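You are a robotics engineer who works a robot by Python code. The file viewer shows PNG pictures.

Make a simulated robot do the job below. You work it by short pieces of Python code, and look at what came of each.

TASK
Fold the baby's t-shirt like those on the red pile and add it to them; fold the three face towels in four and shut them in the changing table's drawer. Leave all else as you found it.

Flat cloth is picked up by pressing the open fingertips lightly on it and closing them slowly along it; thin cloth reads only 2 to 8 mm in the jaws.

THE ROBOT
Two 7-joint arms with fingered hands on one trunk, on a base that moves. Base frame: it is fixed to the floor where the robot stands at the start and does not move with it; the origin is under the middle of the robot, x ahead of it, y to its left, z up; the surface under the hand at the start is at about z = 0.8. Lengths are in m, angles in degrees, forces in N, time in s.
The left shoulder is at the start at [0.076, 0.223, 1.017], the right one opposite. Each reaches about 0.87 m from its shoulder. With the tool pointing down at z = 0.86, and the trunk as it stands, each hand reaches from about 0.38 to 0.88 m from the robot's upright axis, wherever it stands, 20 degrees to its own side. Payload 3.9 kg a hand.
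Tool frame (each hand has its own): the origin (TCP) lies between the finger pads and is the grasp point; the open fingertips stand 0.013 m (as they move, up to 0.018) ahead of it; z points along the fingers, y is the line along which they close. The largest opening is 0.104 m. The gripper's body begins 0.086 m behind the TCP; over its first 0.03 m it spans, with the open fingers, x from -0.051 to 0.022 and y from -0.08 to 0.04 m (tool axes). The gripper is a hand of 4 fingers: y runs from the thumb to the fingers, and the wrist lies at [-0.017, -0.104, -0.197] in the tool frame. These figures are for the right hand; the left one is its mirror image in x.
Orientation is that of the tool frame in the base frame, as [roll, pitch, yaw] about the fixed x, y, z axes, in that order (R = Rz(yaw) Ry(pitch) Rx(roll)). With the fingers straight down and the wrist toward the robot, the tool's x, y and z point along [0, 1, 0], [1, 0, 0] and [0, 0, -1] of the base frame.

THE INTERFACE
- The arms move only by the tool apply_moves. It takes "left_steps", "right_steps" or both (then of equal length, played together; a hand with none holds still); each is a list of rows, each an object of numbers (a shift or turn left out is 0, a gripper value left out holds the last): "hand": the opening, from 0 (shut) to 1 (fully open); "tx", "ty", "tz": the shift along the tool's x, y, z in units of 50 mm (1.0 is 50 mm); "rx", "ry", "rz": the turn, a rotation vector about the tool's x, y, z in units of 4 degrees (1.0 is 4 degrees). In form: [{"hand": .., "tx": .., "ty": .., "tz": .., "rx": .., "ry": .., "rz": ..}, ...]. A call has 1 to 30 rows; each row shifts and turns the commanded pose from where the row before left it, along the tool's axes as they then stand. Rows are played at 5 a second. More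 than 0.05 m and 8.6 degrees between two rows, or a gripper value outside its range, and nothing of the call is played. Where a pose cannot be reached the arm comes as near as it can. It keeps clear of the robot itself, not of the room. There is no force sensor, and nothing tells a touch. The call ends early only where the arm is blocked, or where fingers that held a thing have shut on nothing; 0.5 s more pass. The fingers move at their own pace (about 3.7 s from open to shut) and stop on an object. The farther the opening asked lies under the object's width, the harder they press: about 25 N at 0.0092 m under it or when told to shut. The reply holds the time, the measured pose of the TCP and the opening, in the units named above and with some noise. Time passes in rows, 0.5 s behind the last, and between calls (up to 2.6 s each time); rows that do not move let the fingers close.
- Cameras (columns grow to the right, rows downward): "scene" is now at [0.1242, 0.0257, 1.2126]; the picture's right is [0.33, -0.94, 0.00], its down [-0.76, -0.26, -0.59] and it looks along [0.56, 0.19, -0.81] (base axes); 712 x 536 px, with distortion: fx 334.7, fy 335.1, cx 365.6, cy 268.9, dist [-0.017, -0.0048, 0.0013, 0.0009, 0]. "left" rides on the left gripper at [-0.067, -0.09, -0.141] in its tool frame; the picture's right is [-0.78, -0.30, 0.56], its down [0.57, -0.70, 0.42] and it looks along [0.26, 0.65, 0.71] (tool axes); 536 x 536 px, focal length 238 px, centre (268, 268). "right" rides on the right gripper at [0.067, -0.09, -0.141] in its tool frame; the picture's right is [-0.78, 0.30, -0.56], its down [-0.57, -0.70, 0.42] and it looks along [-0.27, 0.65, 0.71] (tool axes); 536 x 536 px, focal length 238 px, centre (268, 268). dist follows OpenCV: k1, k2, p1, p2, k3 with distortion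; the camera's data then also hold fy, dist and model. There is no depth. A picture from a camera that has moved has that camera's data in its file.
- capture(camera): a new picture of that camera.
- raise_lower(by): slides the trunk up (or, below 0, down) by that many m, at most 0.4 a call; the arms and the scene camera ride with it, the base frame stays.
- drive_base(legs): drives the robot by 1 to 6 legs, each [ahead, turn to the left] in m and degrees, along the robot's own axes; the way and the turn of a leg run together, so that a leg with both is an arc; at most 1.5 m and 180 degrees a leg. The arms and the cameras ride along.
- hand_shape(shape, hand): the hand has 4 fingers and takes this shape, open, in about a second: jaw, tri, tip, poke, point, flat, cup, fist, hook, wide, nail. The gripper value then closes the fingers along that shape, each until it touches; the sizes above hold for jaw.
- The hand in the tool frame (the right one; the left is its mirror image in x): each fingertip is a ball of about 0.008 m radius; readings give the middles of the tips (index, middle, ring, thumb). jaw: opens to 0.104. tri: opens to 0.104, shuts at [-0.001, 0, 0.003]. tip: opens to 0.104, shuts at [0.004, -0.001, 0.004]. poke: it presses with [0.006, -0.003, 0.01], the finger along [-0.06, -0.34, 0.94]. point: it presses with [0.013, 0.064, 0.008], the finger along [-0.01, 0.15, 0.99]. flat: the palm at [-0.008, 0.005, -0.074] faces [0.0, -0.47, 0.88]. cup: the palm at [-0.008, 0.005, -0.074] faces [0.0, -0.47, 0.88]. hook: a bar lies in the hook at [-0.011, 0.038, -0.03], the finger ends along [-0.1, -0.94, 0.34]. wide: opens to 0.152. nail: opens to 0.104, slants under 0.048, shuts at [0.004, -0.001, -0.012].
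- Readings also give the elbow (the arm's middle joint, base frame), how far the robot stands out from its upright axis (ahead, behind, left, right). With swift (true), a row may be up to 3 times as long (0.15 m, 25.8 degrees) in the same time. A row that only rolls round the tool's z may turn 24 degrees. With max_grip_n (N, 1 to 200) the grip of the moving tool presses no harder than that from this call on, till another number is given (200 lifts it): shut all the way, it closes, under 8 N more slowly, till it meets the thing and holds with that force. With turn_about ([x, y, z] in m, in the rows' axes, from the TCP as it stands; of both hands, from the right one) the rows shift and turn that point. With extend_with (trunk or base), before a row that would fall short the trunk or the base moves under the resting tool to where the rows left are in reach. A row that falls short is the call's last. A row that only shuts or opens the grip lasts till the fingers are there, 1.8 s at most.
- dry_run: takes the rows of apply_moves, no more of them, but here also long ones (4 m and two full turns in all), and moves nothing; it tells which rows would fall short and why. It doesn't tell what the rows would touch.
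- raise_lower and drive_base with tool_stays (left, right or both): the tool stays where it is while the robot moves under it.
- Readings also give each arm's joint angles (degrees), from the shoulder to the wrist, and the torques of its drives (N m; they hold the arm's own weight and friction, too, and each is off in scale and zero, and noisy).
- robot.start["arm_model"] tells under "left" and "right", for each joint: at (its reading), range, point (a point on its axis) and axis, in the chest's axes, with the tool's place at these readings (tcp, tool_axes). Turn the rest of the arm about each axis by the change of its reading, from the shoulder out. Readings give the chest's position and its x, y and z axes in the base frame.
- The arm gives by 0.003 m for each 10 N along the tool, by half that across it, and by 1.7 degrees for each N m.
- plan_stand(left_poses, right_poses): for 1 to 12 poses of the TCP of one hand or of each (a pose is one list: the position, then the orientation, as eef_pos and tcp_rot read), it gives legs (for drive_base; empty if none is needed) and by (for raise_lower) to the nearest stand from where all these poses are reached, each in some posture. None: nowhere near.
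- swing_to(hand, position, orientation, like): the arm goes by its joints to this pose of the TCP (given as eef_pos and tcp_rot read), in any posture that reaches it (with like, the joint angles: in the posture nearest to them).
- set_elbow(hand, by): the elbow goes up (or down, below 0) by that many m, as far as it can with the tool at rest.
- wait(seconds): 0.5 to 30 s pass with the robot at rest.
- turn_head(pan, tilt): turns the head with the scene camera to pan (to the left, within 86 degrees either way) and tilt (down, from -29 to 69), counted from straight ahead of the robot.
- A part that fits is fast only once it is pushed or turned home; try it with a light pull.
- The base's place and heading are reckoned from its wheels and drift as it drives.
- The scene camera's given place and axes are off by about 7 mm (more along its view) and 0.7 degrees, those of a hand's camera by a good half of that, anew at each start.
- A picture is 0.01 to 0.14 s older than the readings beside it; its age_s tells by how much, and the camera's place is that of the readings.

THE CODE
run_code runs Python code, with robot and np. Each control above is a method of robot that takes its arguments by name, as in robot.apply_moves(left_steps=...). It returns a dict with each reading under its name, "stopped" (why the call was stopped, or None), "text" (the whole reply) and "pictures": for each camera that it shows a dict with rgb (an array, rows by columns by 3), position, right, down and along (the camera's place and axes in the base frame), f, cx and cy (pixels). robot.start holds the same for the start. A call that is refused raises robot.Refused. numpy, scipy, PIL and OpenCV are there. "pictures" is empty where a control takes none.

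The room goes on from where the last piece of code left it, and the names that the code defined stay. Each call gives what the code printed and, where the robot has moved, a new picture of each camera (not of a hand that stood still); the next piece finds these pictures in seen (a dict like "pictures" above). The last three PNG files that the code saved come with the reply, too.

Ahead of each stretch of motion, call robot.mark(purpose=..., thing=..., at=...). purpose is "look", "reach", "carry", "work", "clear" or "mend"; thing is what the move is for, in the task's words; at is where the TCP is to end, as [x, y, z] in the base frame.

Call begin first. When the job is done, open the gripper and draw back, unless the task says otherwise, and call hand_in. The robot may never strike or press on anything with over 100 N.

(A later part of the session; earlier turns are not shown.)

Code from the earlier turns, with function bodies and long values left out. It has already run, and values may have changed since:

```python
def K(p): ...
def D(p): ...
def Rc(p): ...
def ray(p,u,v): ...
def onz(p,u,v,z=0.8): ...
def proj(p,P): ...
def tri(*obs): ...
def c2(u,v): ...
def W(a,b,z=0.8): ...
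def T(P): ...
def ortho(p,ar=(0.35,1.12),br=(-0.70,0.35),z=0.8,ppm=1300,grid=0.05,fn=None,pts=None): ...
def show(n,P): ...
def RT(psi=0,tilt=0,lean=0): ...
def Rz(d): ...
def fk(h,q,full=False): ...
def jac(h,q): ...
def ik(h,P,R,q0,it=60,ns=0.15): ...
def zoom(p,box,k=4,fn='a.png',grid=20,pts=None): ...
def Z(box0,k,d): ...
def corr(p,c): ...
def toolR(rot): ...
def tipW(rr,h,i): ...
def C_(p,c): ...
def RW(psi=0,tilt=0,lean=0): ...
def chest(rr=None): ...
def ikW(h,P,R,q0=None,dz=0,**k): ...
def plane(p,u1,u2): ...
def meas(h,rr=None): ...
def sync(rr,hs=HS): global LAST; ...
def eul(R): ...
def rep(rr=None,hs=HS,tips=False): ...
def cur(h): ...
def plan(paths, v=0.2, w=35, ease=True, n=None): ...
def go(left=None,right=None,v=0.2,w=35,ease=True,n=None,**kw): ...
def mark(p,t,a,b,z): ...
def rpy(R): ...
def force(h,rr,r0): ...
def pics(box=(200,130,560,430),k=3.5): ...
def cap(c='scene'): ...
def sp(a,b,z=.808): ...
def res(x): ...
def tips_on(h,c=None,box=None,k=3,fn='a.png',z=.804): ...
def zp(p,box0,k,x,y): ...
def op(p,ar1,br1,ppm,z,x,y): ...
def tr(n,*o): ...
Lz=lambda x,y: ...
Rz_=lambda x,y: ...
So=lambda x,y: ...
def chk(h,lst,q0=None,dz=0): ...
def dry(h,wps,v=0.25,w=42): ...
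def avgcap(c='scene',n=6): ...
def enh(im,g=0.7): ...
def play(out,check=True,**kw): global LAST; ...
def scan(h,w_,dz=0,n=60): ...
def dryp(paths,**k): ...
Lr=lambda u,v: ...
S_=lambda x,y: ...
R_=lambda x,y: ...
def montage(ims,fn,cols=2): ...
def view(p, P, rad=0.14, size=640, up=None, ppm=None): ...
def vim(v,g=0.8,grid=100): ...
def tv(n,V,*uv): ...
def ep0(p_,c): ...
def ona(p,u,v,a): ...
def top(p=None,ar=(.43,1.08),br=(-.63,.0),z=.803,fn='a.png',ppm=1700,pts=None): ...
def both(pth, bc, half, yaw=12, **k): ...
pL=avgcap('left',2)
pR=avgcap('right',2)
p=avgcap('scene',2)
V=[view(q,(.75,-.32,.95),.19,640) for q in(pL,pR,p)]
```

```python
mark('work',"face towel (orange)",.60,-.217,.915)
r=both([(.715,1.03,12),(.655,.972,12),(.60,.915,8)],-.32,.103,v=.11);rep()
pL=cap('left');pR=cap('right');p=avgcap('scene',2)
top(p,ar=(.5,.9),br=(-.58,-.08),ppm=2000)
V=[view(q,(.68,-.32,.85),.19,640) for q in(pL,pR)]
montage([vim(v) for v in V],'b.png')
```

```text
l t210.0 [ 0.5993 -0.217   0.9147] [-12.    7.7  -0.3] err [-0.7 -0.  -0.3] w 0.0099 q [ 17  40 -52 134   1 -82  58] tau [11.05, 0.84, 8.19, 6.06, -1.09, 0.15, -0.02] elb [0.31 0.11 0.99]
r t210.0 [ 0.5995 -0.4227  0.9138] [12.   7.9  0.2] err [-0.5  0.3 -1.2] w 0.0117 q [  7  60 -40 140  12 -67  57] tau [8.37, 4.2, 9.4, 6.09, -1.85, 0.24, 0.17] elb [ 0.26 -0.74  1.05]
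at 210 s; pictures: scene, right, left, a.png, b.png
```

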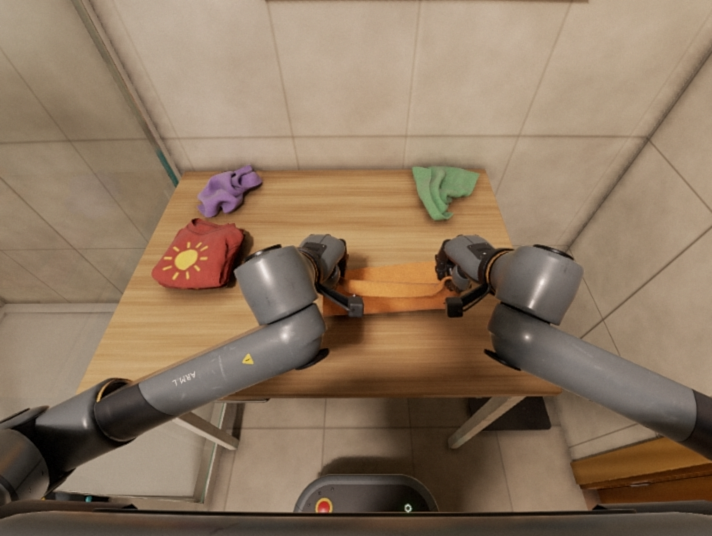

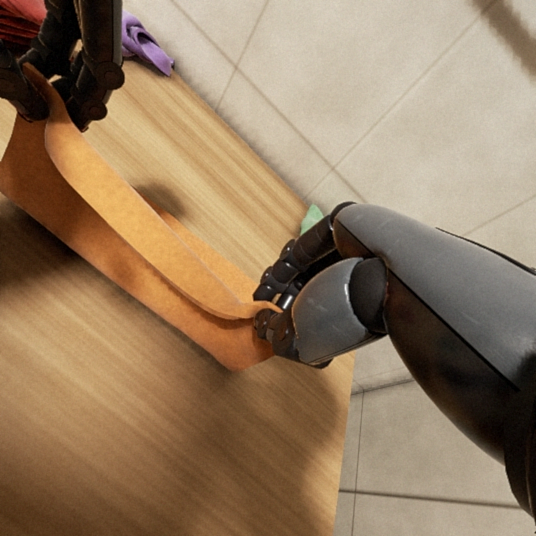

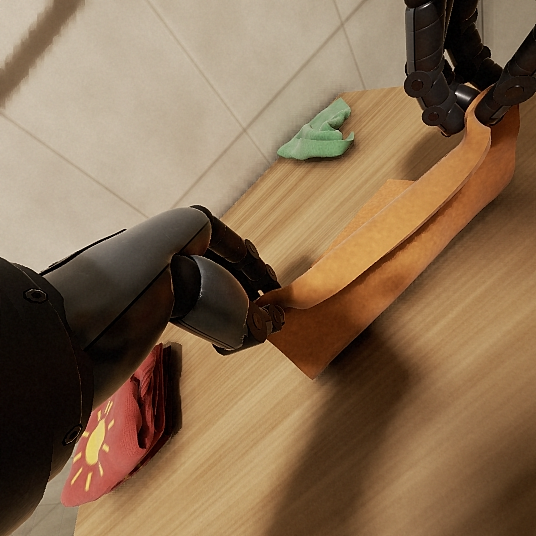

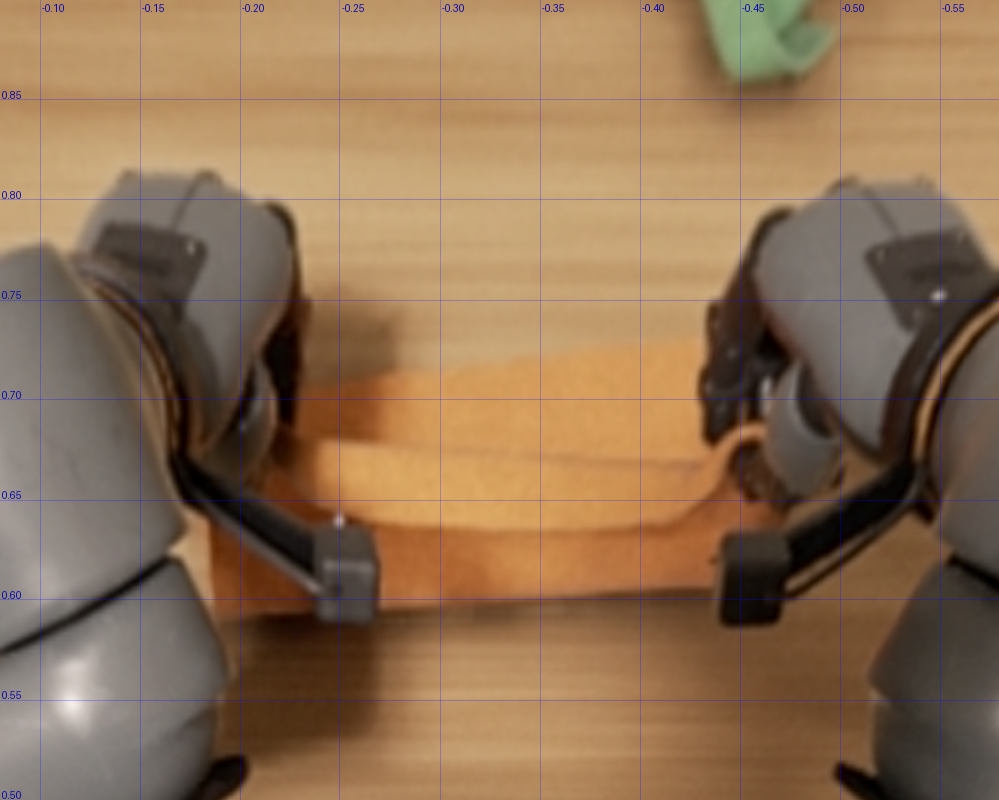

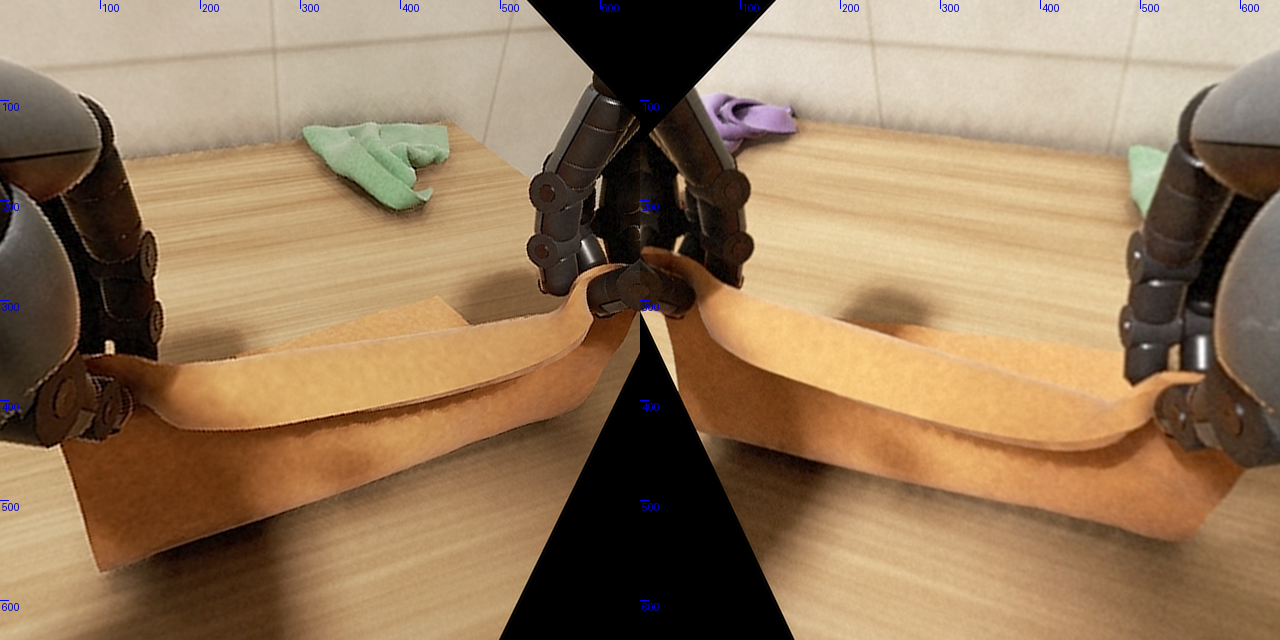

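```python
mark('work',"face towel (orange)",.535,-.217,.90)
r=robot.raise_lower(by=0.14,tool_stays='both');sync(r)
r=both([(.565,.905,8),(.535,.90,8)],-.32,.103,v=.08);rep()
pL=cap('left');pR=cap('right');p=avgcap('scene',2)
top(p,ar=(.45,.85),br=(-.58,-.08),ppm=2000)
V=[view(q,(.62,-.32,.84),.19,640) for q in(pL,pR)]
montage([vim(v) for v in V],'b.png')
```

```text
l t214.7 [ 0.5348 -0.2168  0.9001] [-12.3   8.1   0.3] err [-0.2  0.2  0.1] w 0.0099 q [  1  40 -63 120 -24 -61  68] tau [7.09, 0.78, 5.57, 7.32, -0.95, 0.11, 0.08] elb [0.23 0.12 1.11]
r t214.7 [ 0.5356 -0.4223  0.9008] [11.7  7.9  0.1] err [0.6 0.7 0.8] w 0.0117 q [-11  52 -49 124 -18 -48  63] tau [3.84, 3.18, 6.56, 7.7, -1.48, 0.17, 0.13] elb [ 0.17 -0.71  1.15]
at 215 s; pictures: scene, right, left, a.png, b.png
```

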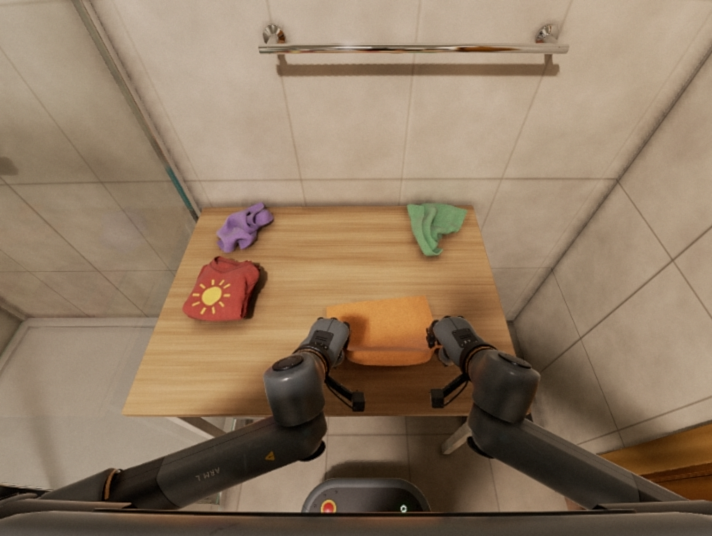

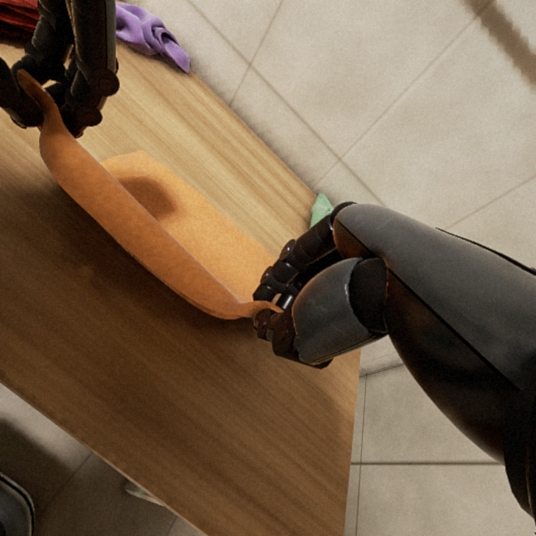

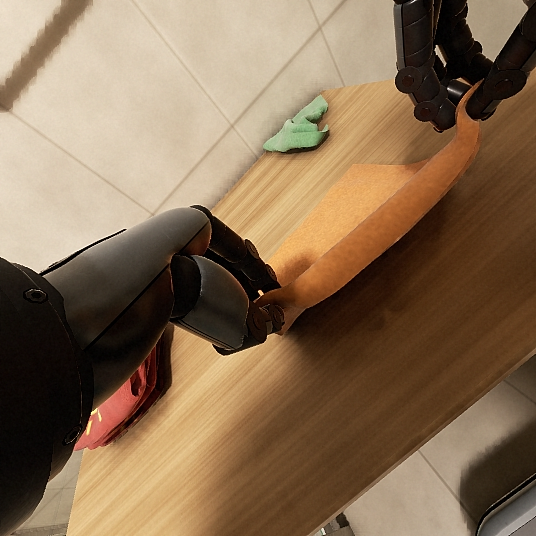

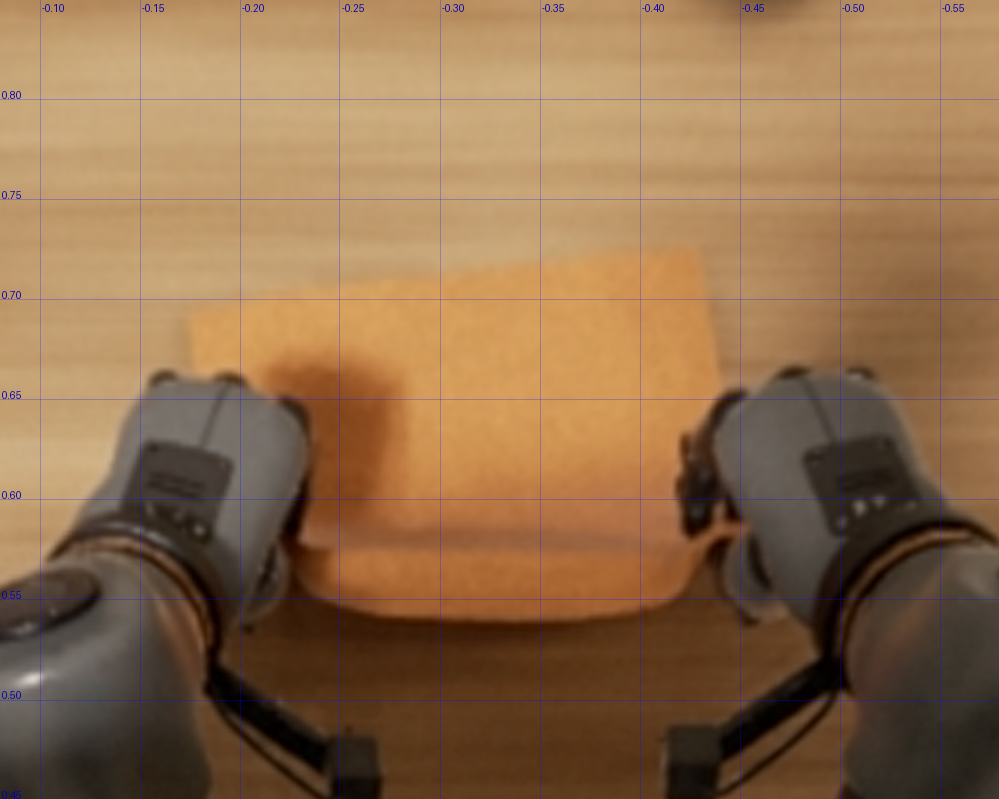

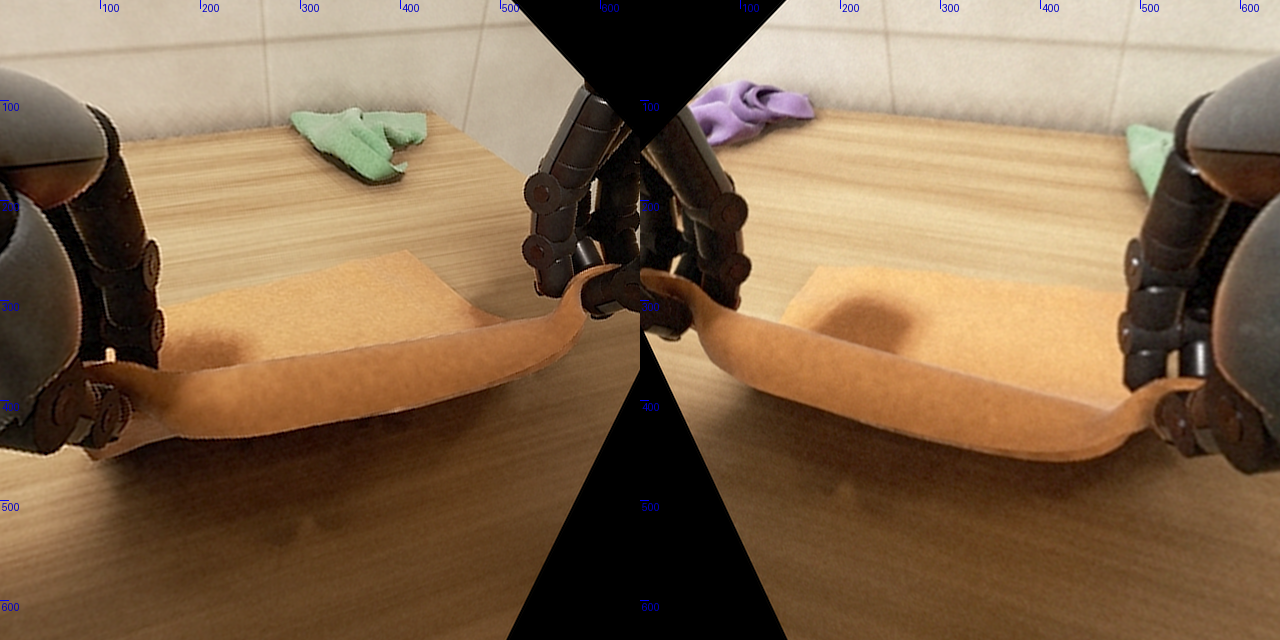

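```python
mark('work',"face towel (orange)",.668,-.202,.828)
r=go(left=[(.575,-.213,.903,-9,-2,0),(.625,-.207,.878,-6,-14,0),(.655,-.2035,.848,-4.5,-22,0),(.668,-.202,.829,-4.5,-25,0)],
     right=[(.585,-.418,.91,15,-2,0),(.648,-.412,.884,18,-14,0),(.681,-.408,.85,19.5,-22,0),(.695,-.4065,.828,19.5,-25,0)],v=.09);rep()
pL=cap('left');pR=cap('right')
montage([enh(ortho(q,ar=(.53,.78),br=(-.48,-.12),z=.805,ppm=2200,grid=.02),.85) for q in(pL,pR)],'a.png',cols=1)
```

```text
l t217.6 [ 0.6689 -0.2022  0.8304] [ -4.7 -24.8   0. ] err [ 0.9 -0.2  1.4] w 0.0102 q [ 31  22 -53  79  29 -72  48] tau [16.5, 1.83, 7.79, 5.3, -1.03, -0.08, 0.03] elb [0.38 0.02 1.12]
r t217.6 [ 0.6949 -0.4068  0.8292] [ 19.3 -25.    0.1] err [-0.1 -0.3  1.2] w 0.0072 q [ 37  31 -58  75  44 -64  28] tau [19.06, 3.02, 9.67, 4.57, -1.37, 0.14, 0.16] elb [ 0.4  -0.6   1.15]
at 218 s; pictures: scene, right, left, a.png
```

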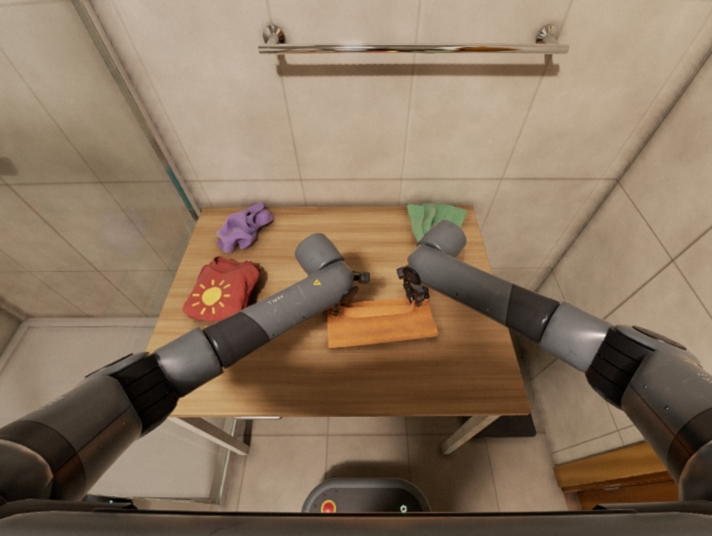

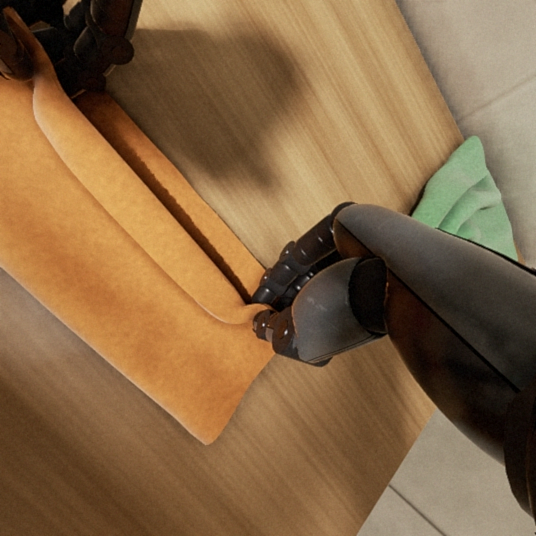

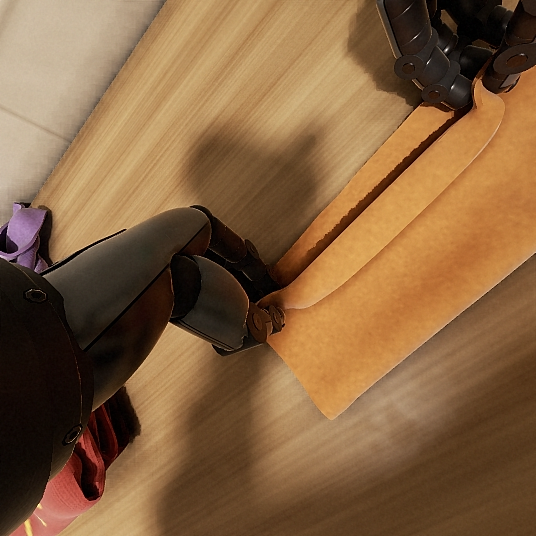

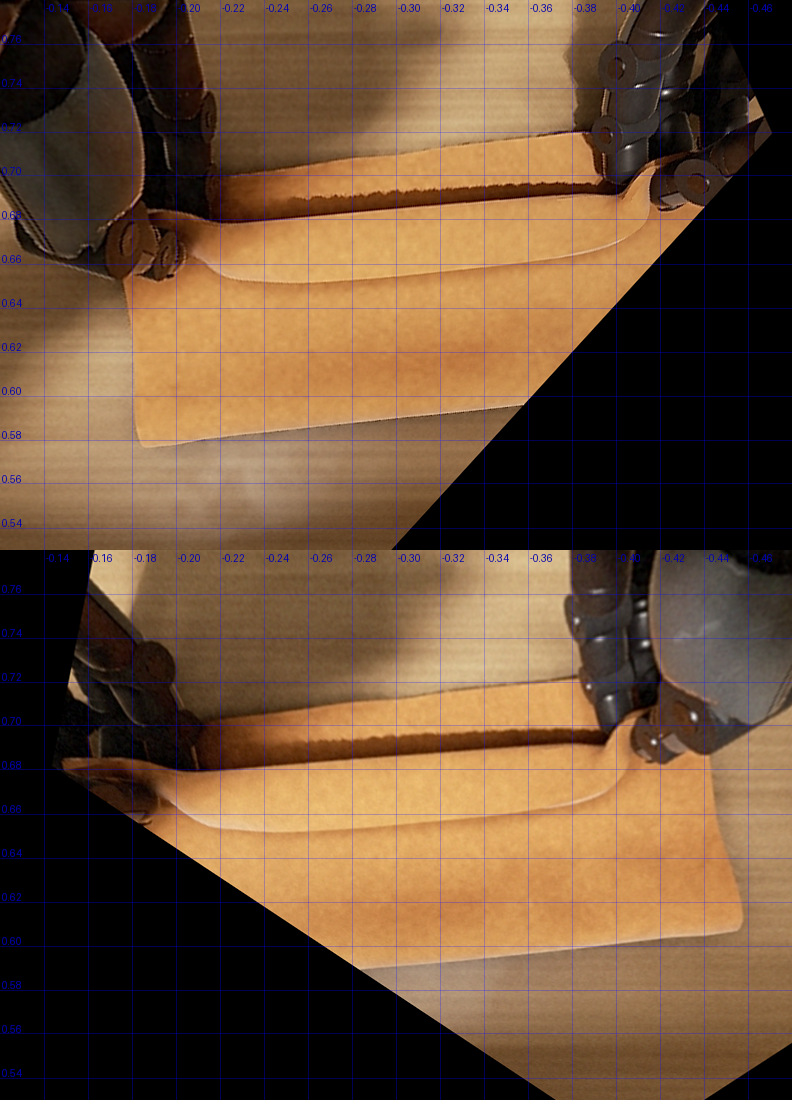

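```python
r=go(left=[(.659,-.203,.828,-4.5,-28,0)],right=[(.688,-.4075,.827,19.5,-28,0)],v=.04)
mark('clear',"face towel (orange)",.74,-.15,.92)
r=go(left=[(.662,-.203,.83,-4.5,-28,0,.26)],right=[(.691,-.4075,.829,19.5,-28,0,.26)],n=5,ease=False)
r=go(left=[(.70,-.195,.831,-4.5,-26,0,.3),(.73,-.17,.87,-5,-15,0,.4),(.72,-.09,.94,-10,0,0,.5)],right=[(.729,-.405,.83,19.5,-26,0,.3),(.755,-.43,.87,25,-15,0,.4),(.72,-.50,.94,50,0,0,.5)],v=.1);rep()
p=top(ar=(.5,.82),br=(-.52,-.1),ppm=2400,z=.805)
```

```text
l t223.7 [ 0.7202 -0.0899  0.9419] [-10.3   0.3   0.3] err [0.2 0.1 1.9] w 0.0501 q [ 20  45 -42 105  22 -58  43] tau [15.58, 3.41, 10.12, 4.89, -0.93, 0.31, 0.09] elb [0.33 0.13 1.15]
r t223.7 [ 0.72   -0.5006  0.941 ] [49.7 -0.  -0.2] err [ 0.  -0.6  1. ] w 0.0507 q [ 30  59 -45  97  74 -45 -19] tau [17.66, 6.52, 12.95, 3.88, -0.95, 0.6, 0.13] elb [ 0.35 -0.72  1.22]
at 224 s; pictures: scene, right, left, a.png
```

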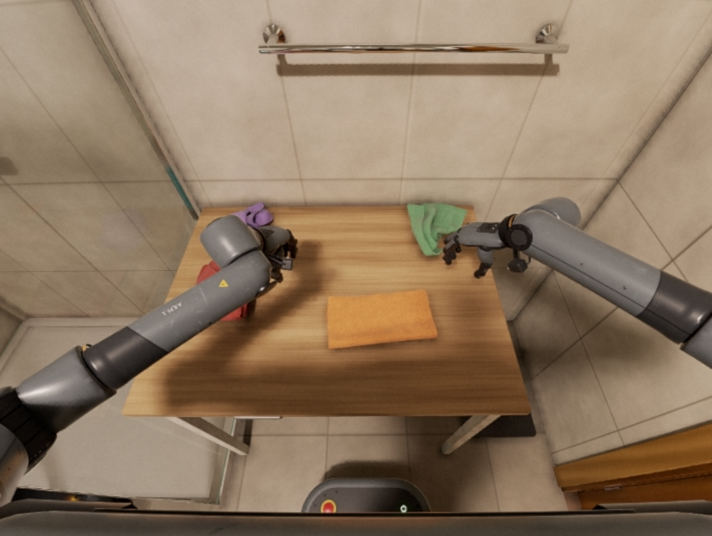

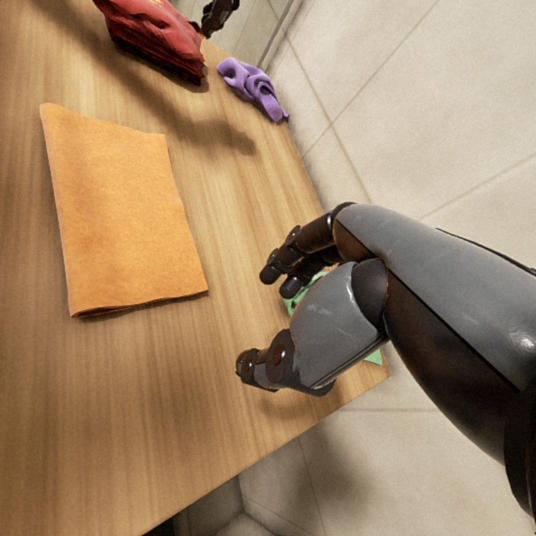

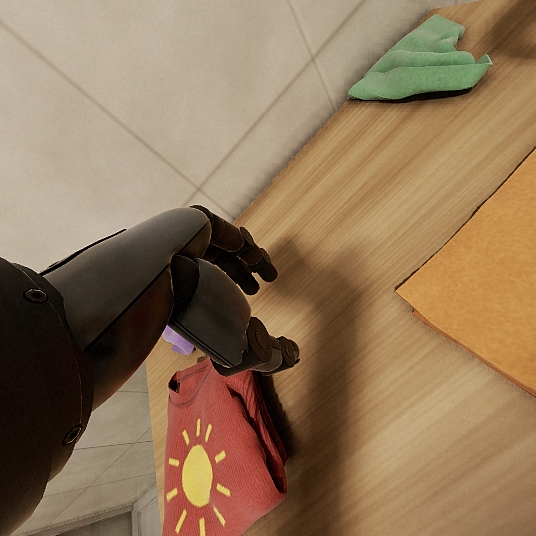

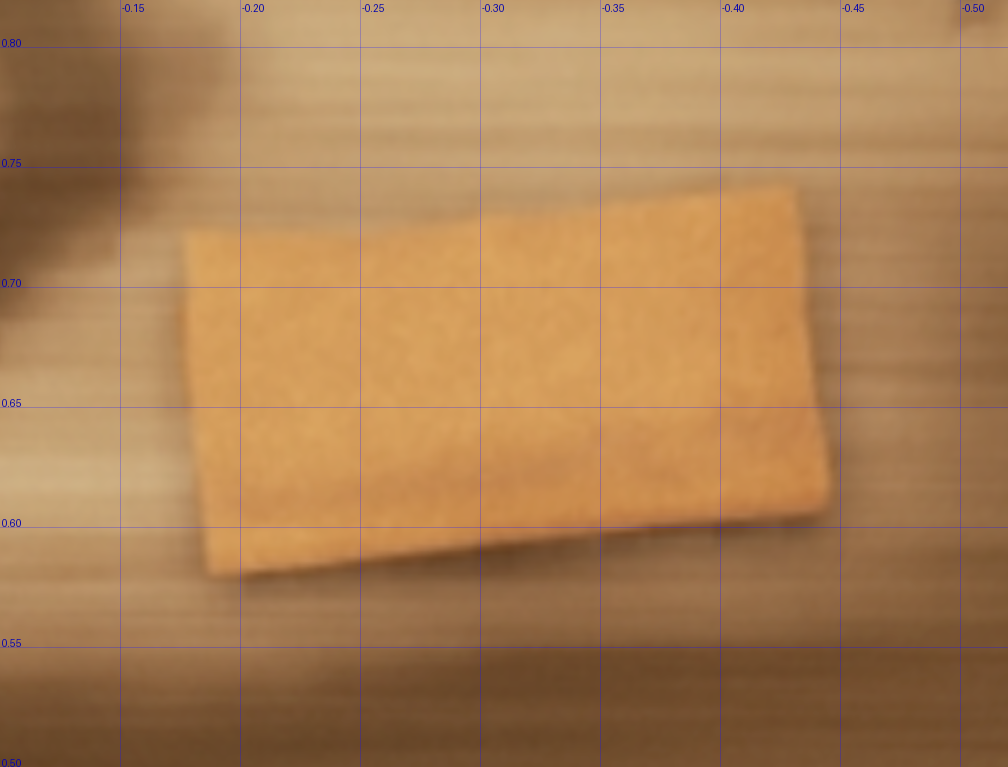

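```python
mark('mend',"face towel (orange)",.575,-.214,.824)
r=go(left=[(.63,-.18,.88,-5,-10,0,.5),(.602,-.21,.84,-4,-12,0,.5)],right=[(.655,-.44,.88,25,-10,0,.5),(.626,-.412,.84,16,-12,0,.5)],v=.15)
r=go(left=[(.602,-.21,.8245)],right=[(.626,-.412,.8235)],v=.04);rep()
r=go(left=[(.573,-.213,.8245)],right=[(.610,-.414,.8235)],v=.03);rep()
pL=cap('left');pR=cap('right')
montage([enh(ortho(q,ar=(.53,.78),br=(-.48,-.12),z=.805,ppm=2200,grid=.02),.85) for q in(pL,pR)],'a.png',cols=1)
```

```text
l t226.9 [ 0.6024 -0.2099  0.826 ] [ -4.2 -11.6   0.3] err [0.4 0.1 1.5] w 0.0501 q [ 15  28 -58  97   5 -68  60] tau [10.23, -0.67, 5.67, 6.04, -0.69, 0.08, 0.07] elb [0.3  0.06 1.09]
r t226.9 [ 0.626  -0.4119  0.8249] [ 15.7 -11.6  -0.2] err [0.  0.1 1.4] w 0.0507 q [ 17  40 -55  98  19 -57  43] tau [11.38, 2.61, 8.52, 6.3, -1.3, 0.23, 0.19] elb [ 0.31 -0.66  1.12]
l t228.5 [ 0.5738 -0.2125  0.8257] [ -4.2 -11.5   0.3] err [0.8 0.5 1.2] w 0.051 q [ 12  29 -59 101   2 -69  62] tau [8.51, -0.32, 4.69, 5.89, -0.44, -0.09, -0.03] elb [0.28 0.07 1.09]
r t228.5 [ 0.6097 -0.4136  0.825 ] [ 15.8 -12.   -0.1] err [-0.3  0.4  1.5] w 0.051 q [ 14  41 -55 101  18 -57  44] tau [11.74, 2.39, 8.23, 5.67, -1.06, 0.08, 0.07] elb [ 0.29 -0.66  1.12]
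at 228 s; pictures: scene, right, left, a.png
```

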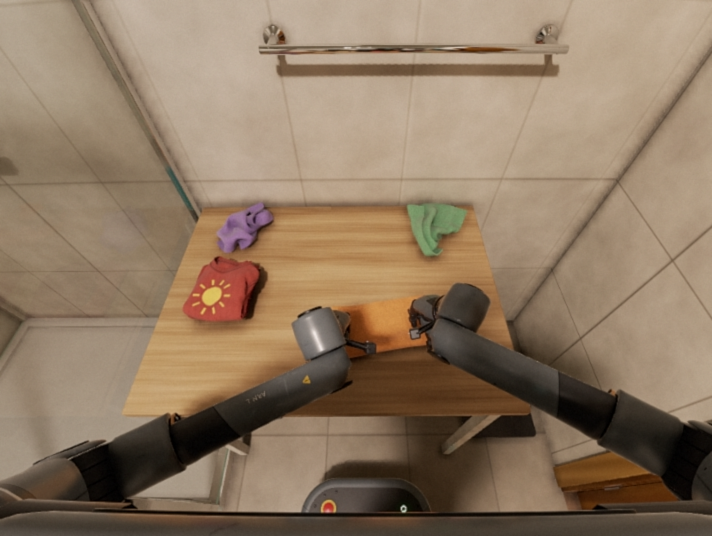

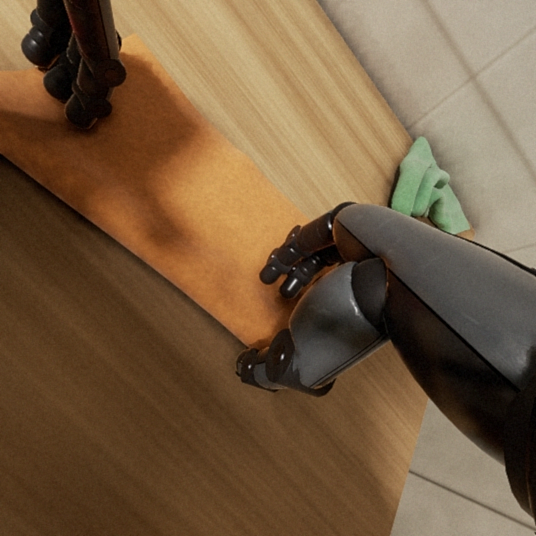

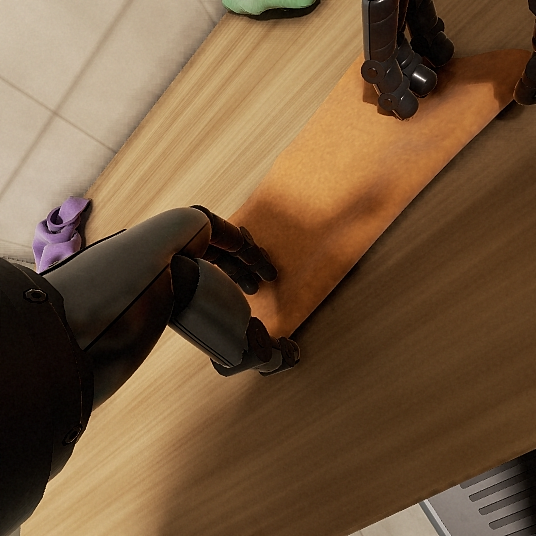

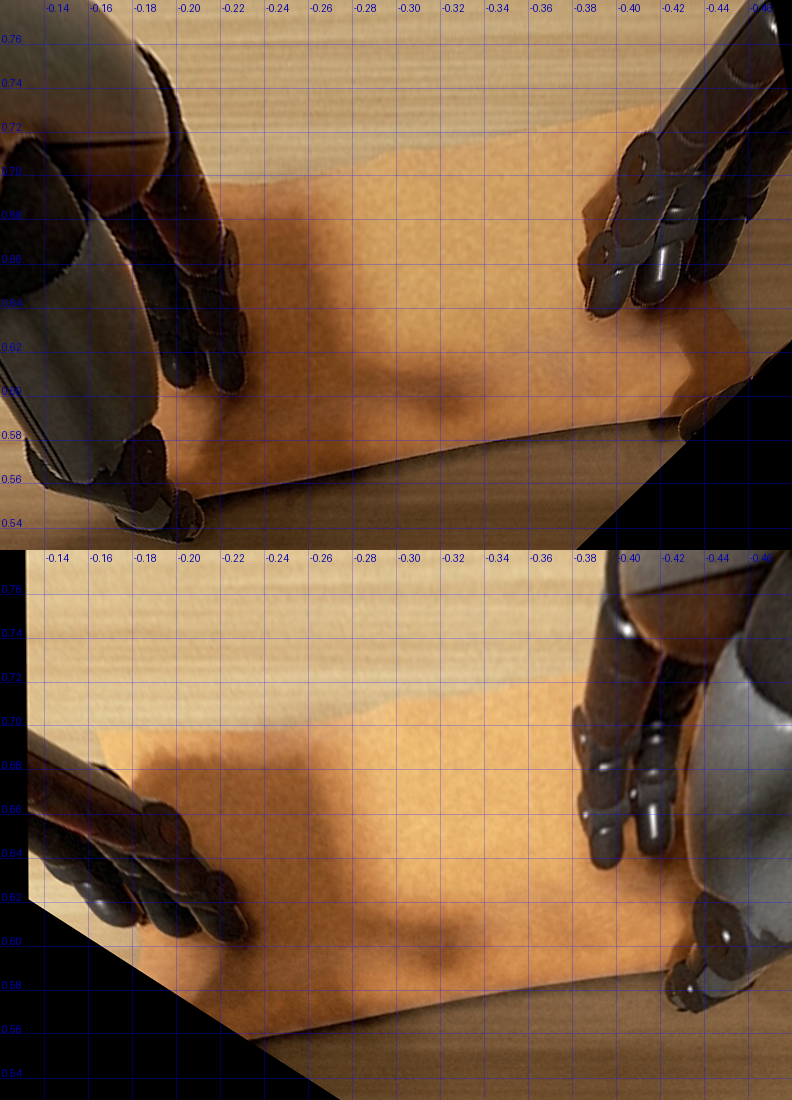

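```python
mark('mend',"face towel (orange)",.69,-.185,.86)
r=go(left=[(.58,-.21,.85,-4,-10,0,.45),(.69,-.185,.865,0,-3,0,.3)],right=[(.615,-.416,.85,16,-10,0,.5),(.66,-.44,.90,60,0,0,.5)],v=.12);rep()
pL=avgcap('left',3);pR=avgcap('right',3)
montage([enh(ortho(q,ar=(.53,.78),br=(-.48,-.12),z=.804,ppm=2200,grid=.02),.8) for q in(pL,pR)],'a.png',cols=1)
vim(view(pR,(.66,-.19,.805),.07,640),.7).save('b.png')
```

```text
l t231.4 [ 0.6901 -0.1854  0.8659] [-0.1 -2.7  0.2] err [ 0.1 -0.4  0.9] w 0.0318 q [ 21  28 -53  92   4 -64  62] tau [15.25, 0.32, 7.61, 6.0, -1.05, 0.18, 0.08] elb [0.34 0.06 1.11]
r t231.4 [ 0.6598 -0.4401  0.901 ] [59.8 -0.  -0.1] err [-0.2 -0.1  1. ] w 0.0513 q [ 32  61 -60 105  71 -36 -17] tau [15.95, 5.0, 12.42, 3.44, -0.98, 0.48, 0.18] elb [ 0.35 -0.72  1.23]
at 231 s; pictures: scene, right, left, a.png, b.png
```

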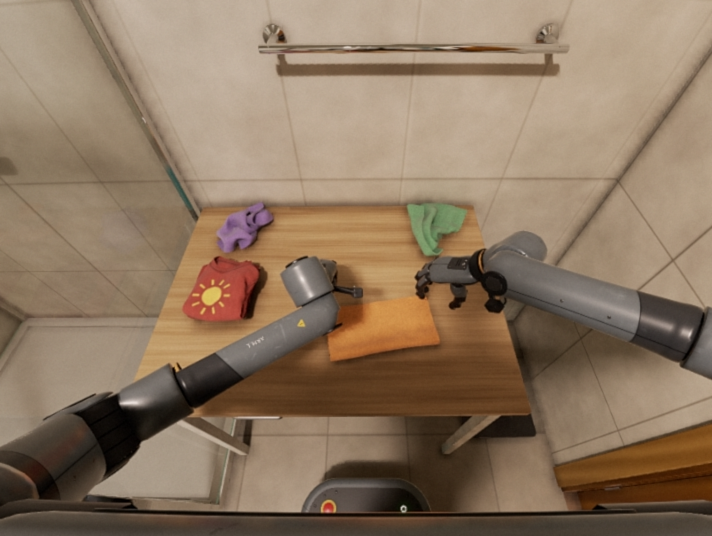

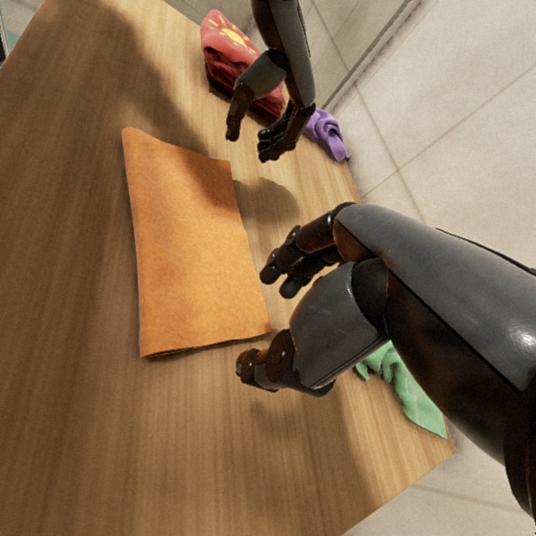

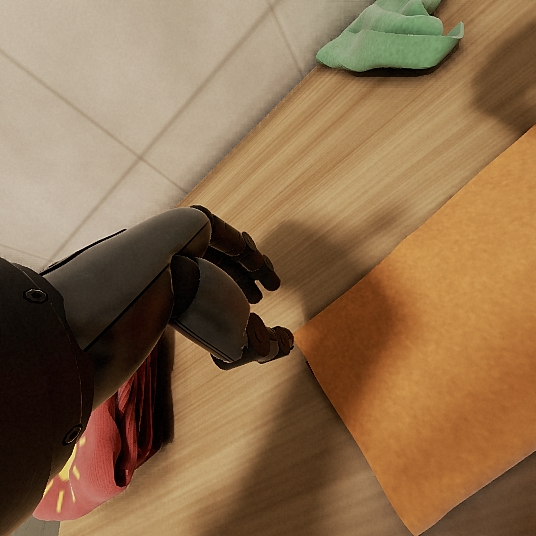

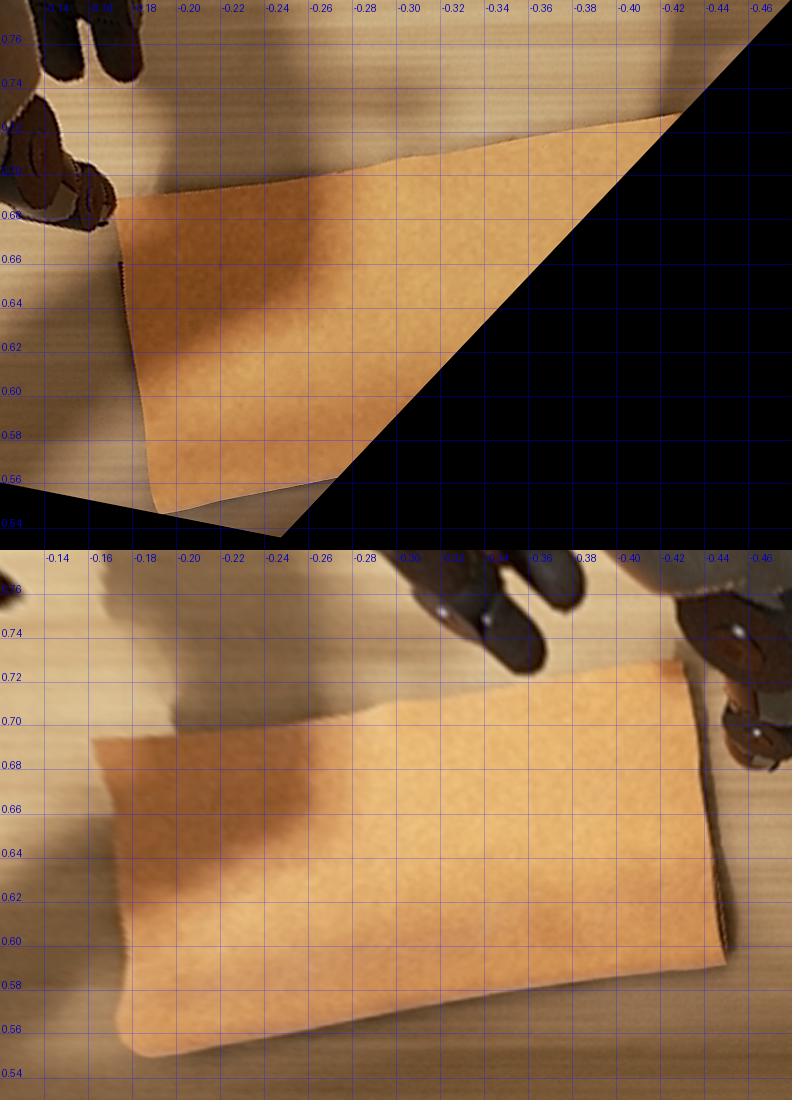

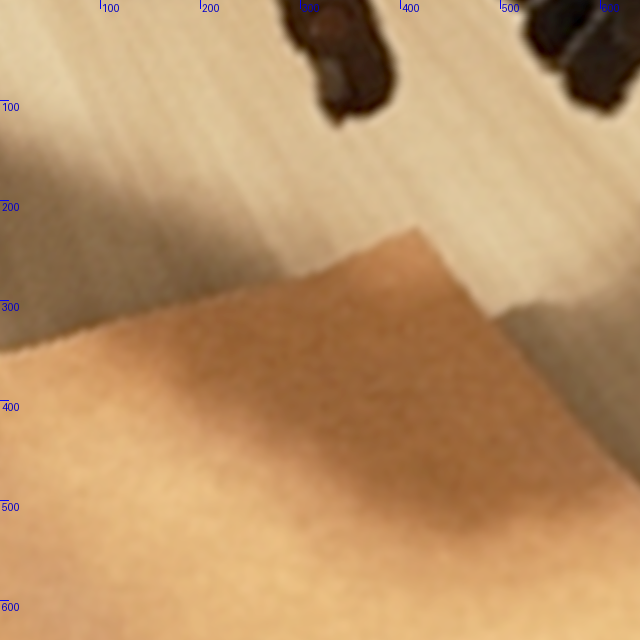

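```python
r=go(left=[(.6925,-.195,.835,7,-3,0,.25),(.6925,-.195,.8132,7,-3,0,.25)],v=.06);rep(hs=['left'],tips=True)
r=go(left=[(.683,-.196,.813,7,-5,0,0)],n=7,ease=False,max_grip_n=15);rep(hs=['left'],tips=True)
r=go(left=[(.675,-.197,.835,7,-8,0,0)],v=.05);rep(hs=['left'],tips=True)
vim(view(cap('right'),(.66,-.19,.815),.07,640),.7).save('b.png')
```

```text
l t232.9 [ 0.6931 -0.1951  0.8155] [ 6.6 -2.7  0.2] err [ 0.6 -0.1  2.3] w 0.0267 q [ 21  22 -55  80  -3 -60  70] tau [12.91, -0.43, 5.81, 5.11, -0.61, -0.06, -0.02] elb [0.34 0.03 1.09]
   tips [[-0.009, 0.0201, 0.0036], [0.0116, 0.0207, 0.004], [0.0318, 0.0208, 0.0003], [0.0002, -0.0222, 0.0029]]
l t234.7 [ 0.6835 -0.1965  0.816 ] [ 7.  -4.8  0.3] err [ 0.5 -0.5  3. ] w 0.0 q [ 21  21 -54  81  -1 -63  69] tau [12.32, 0.13, 5.47, 5.13, -0.52, -0.13, -0.03] elb [0.33 0.03 1.09]
   tips [[-0.0068, 0.0047, 0.0054], [0.0111, 0.0062, 0.0053], [0.0299, 0.0013, 0.0014], [0.0003, -0.0073, 0.0032]]
l t235.8 [ 0.6757 -0.1972  0.8361] [ 7.  -7.6  0.2] err [ 0.7 -0.2  1.1] w 0.0 q [ 21  23 -54  87   3 -68  67] tau [14.77, -0.33, 7.05, 6.79, -0.9, 0.06, -0.06] elb [0.34 0.03 1.1 ]
   tips [[-0.0074, 0.0026, 0.0043], [0.0113, 0.0011, 0.0046], [0.029, 0.0003, 0.0], [0.0015, -0.0045, 0.0034]]
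at 237 s; pictures: scene, left, b.png
```

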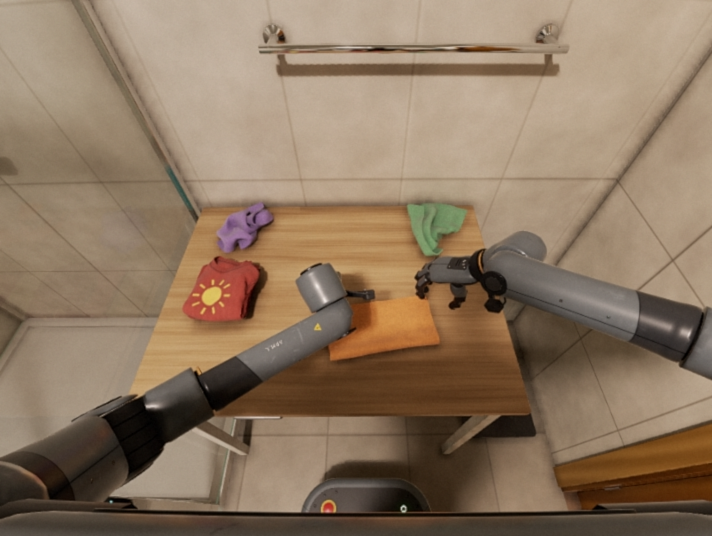

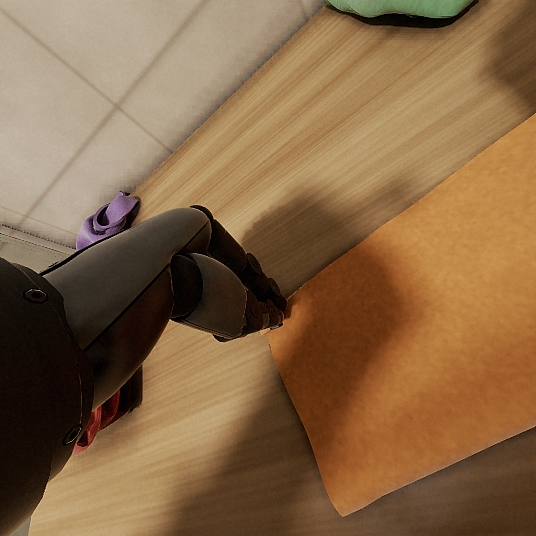

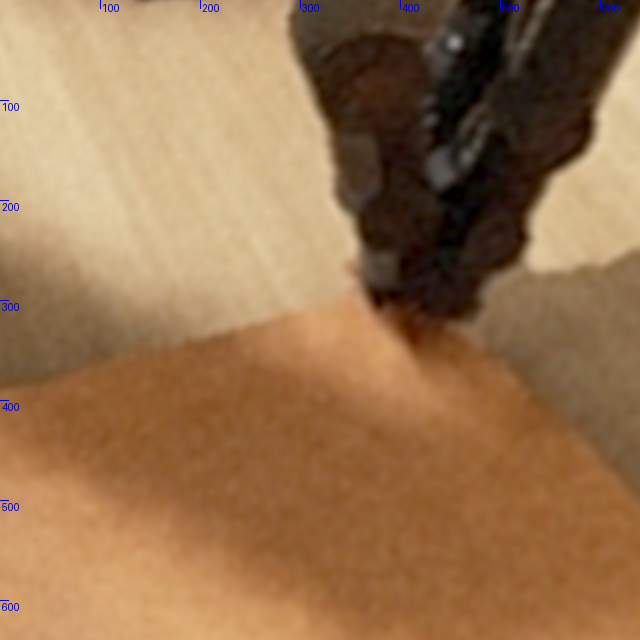

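```python
mark('mend',"face towel (orange)",.565,-.21,.905)
r=go(left=[(.64,-.202,.872,7,-6,0),(.60,-.207,.897,7,-2,0),(.562,-.212,.905,7,0,0)],v=.08);rep(hs=['left'],tips=True)
pR=cap('right');p=cap()
vim(view(pR,(.60,-.21,.84),.12,640),.7).save('b.png');top(p,ar=(.5,.82),br=(-.52,-.1),ppm=2000,z=.805)
```

```text
l t240.2 [ 0.5619 -0.2114  0.9053] [7.  0.3 0. ] err [-0.1  0.6  0.3] w 0.0 q [  6  30 -59 115 -16 -80  74] tau [9.06, -1.04, 5.63, 7.38, -1.04, 0.04, -0.01] elb [0.25 0.07 1.09]
   tips [[-0.0072, 0.0051, 0.0037], [0.0119, 0.0044, 0.0042], [0.0305, 0.0038, 0.0003], [0.0015, -0.0045, 0.0034]]
at 242 s; pictures: scene, left, b.png, a.png
```

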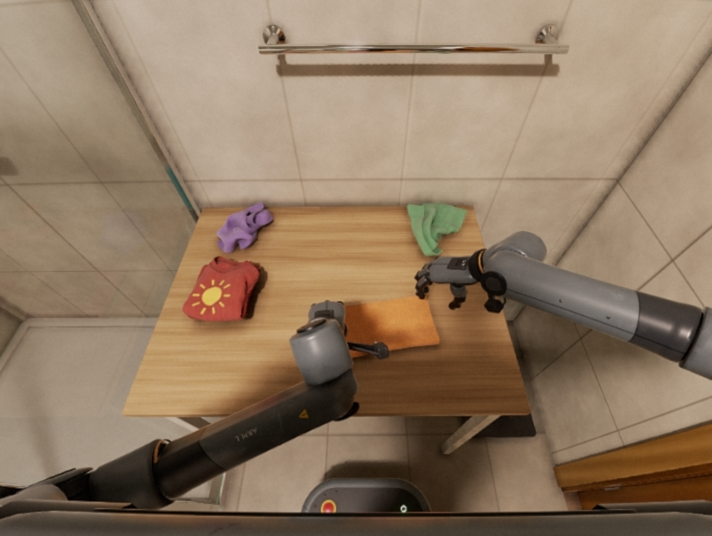

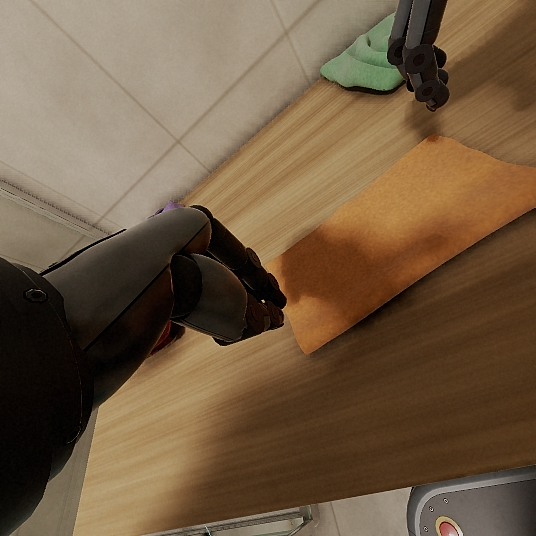

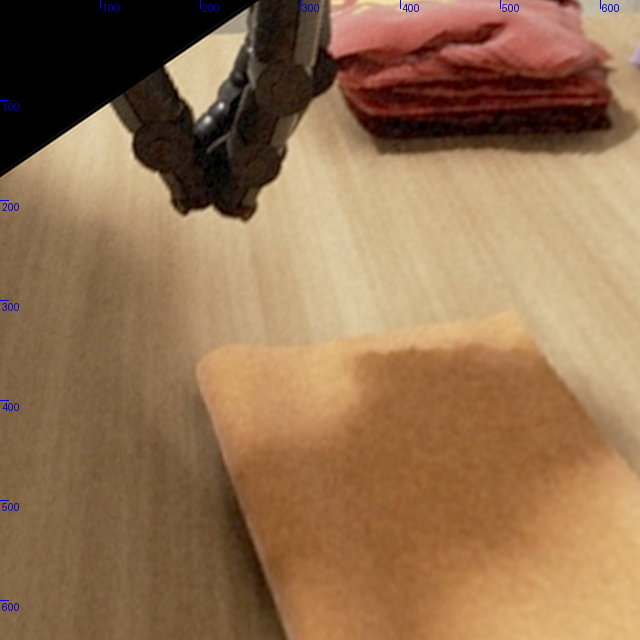

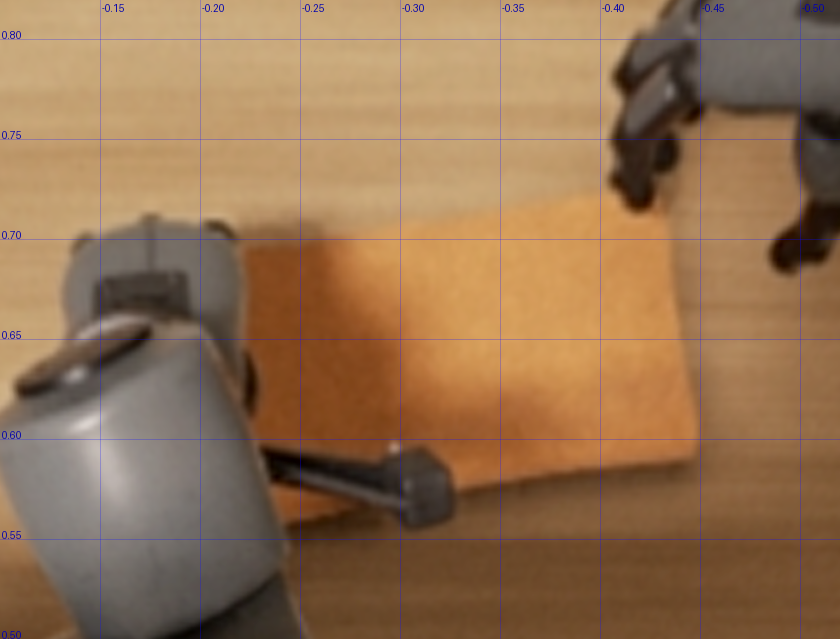

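```python
pL=cap('left');print(T(onz(pL,269,262,.806)).round(3),T(onz(pL,306,355,.806)).round(3))
mark('mend',"face towel (orange)",.68,-.189,.814)
r=go(left=[(.63,-.195,.885,-45,2,0,.35),(.68,-.189,.845,-83,3,0,.42)],v=.15,w=40);rep(hs=['left'])
r=go(left=[(.68,-.189,.8145)],v=.05);rep(hs=['left'],tips=True)
tips_on('left',fn='a.png',z=.802)
vim(view(cap('right'),(.67,-.19,.815),.07,640),.7).save('b.png')
```

```text
[ 0.692 -0.178  0.806] [ 0.551 -0.192  0.806]
l t244.7 [ 0.6796 -0.1895  0.8458] [-83.5   3.    0.3] err [-0.4 -0.5  0.8] w 0.0435 q [ 52  44 -78  81 106 -35 -58] tau [20.06, 4.48, 10.71, 2.67, -0.2, 0.16, 0.11] elb [0.44 0.1  1.23]
l t245.9 [ 0.6801 -0.1892  0.817 ] [-83.4   3.    0.3] err [ 0.1 -0.2  2.5] w 0.0435 q [ 50  40 -78  74 108 -35 -64] tau [18.52, 4.37, 9.0, 1.25, -0.22, 0.09, -0.07] elb [0.44 0.08 1.21]
   tips [[-0.0094, 0.0302, 0.0043], [0.0109, 0.029, 0.0043], [0.0321, 0.0285, 0.0001], [0.0, -0.0298, 0.0028]]
at 246 s; pictures: scene, left, a.png, b.png
```

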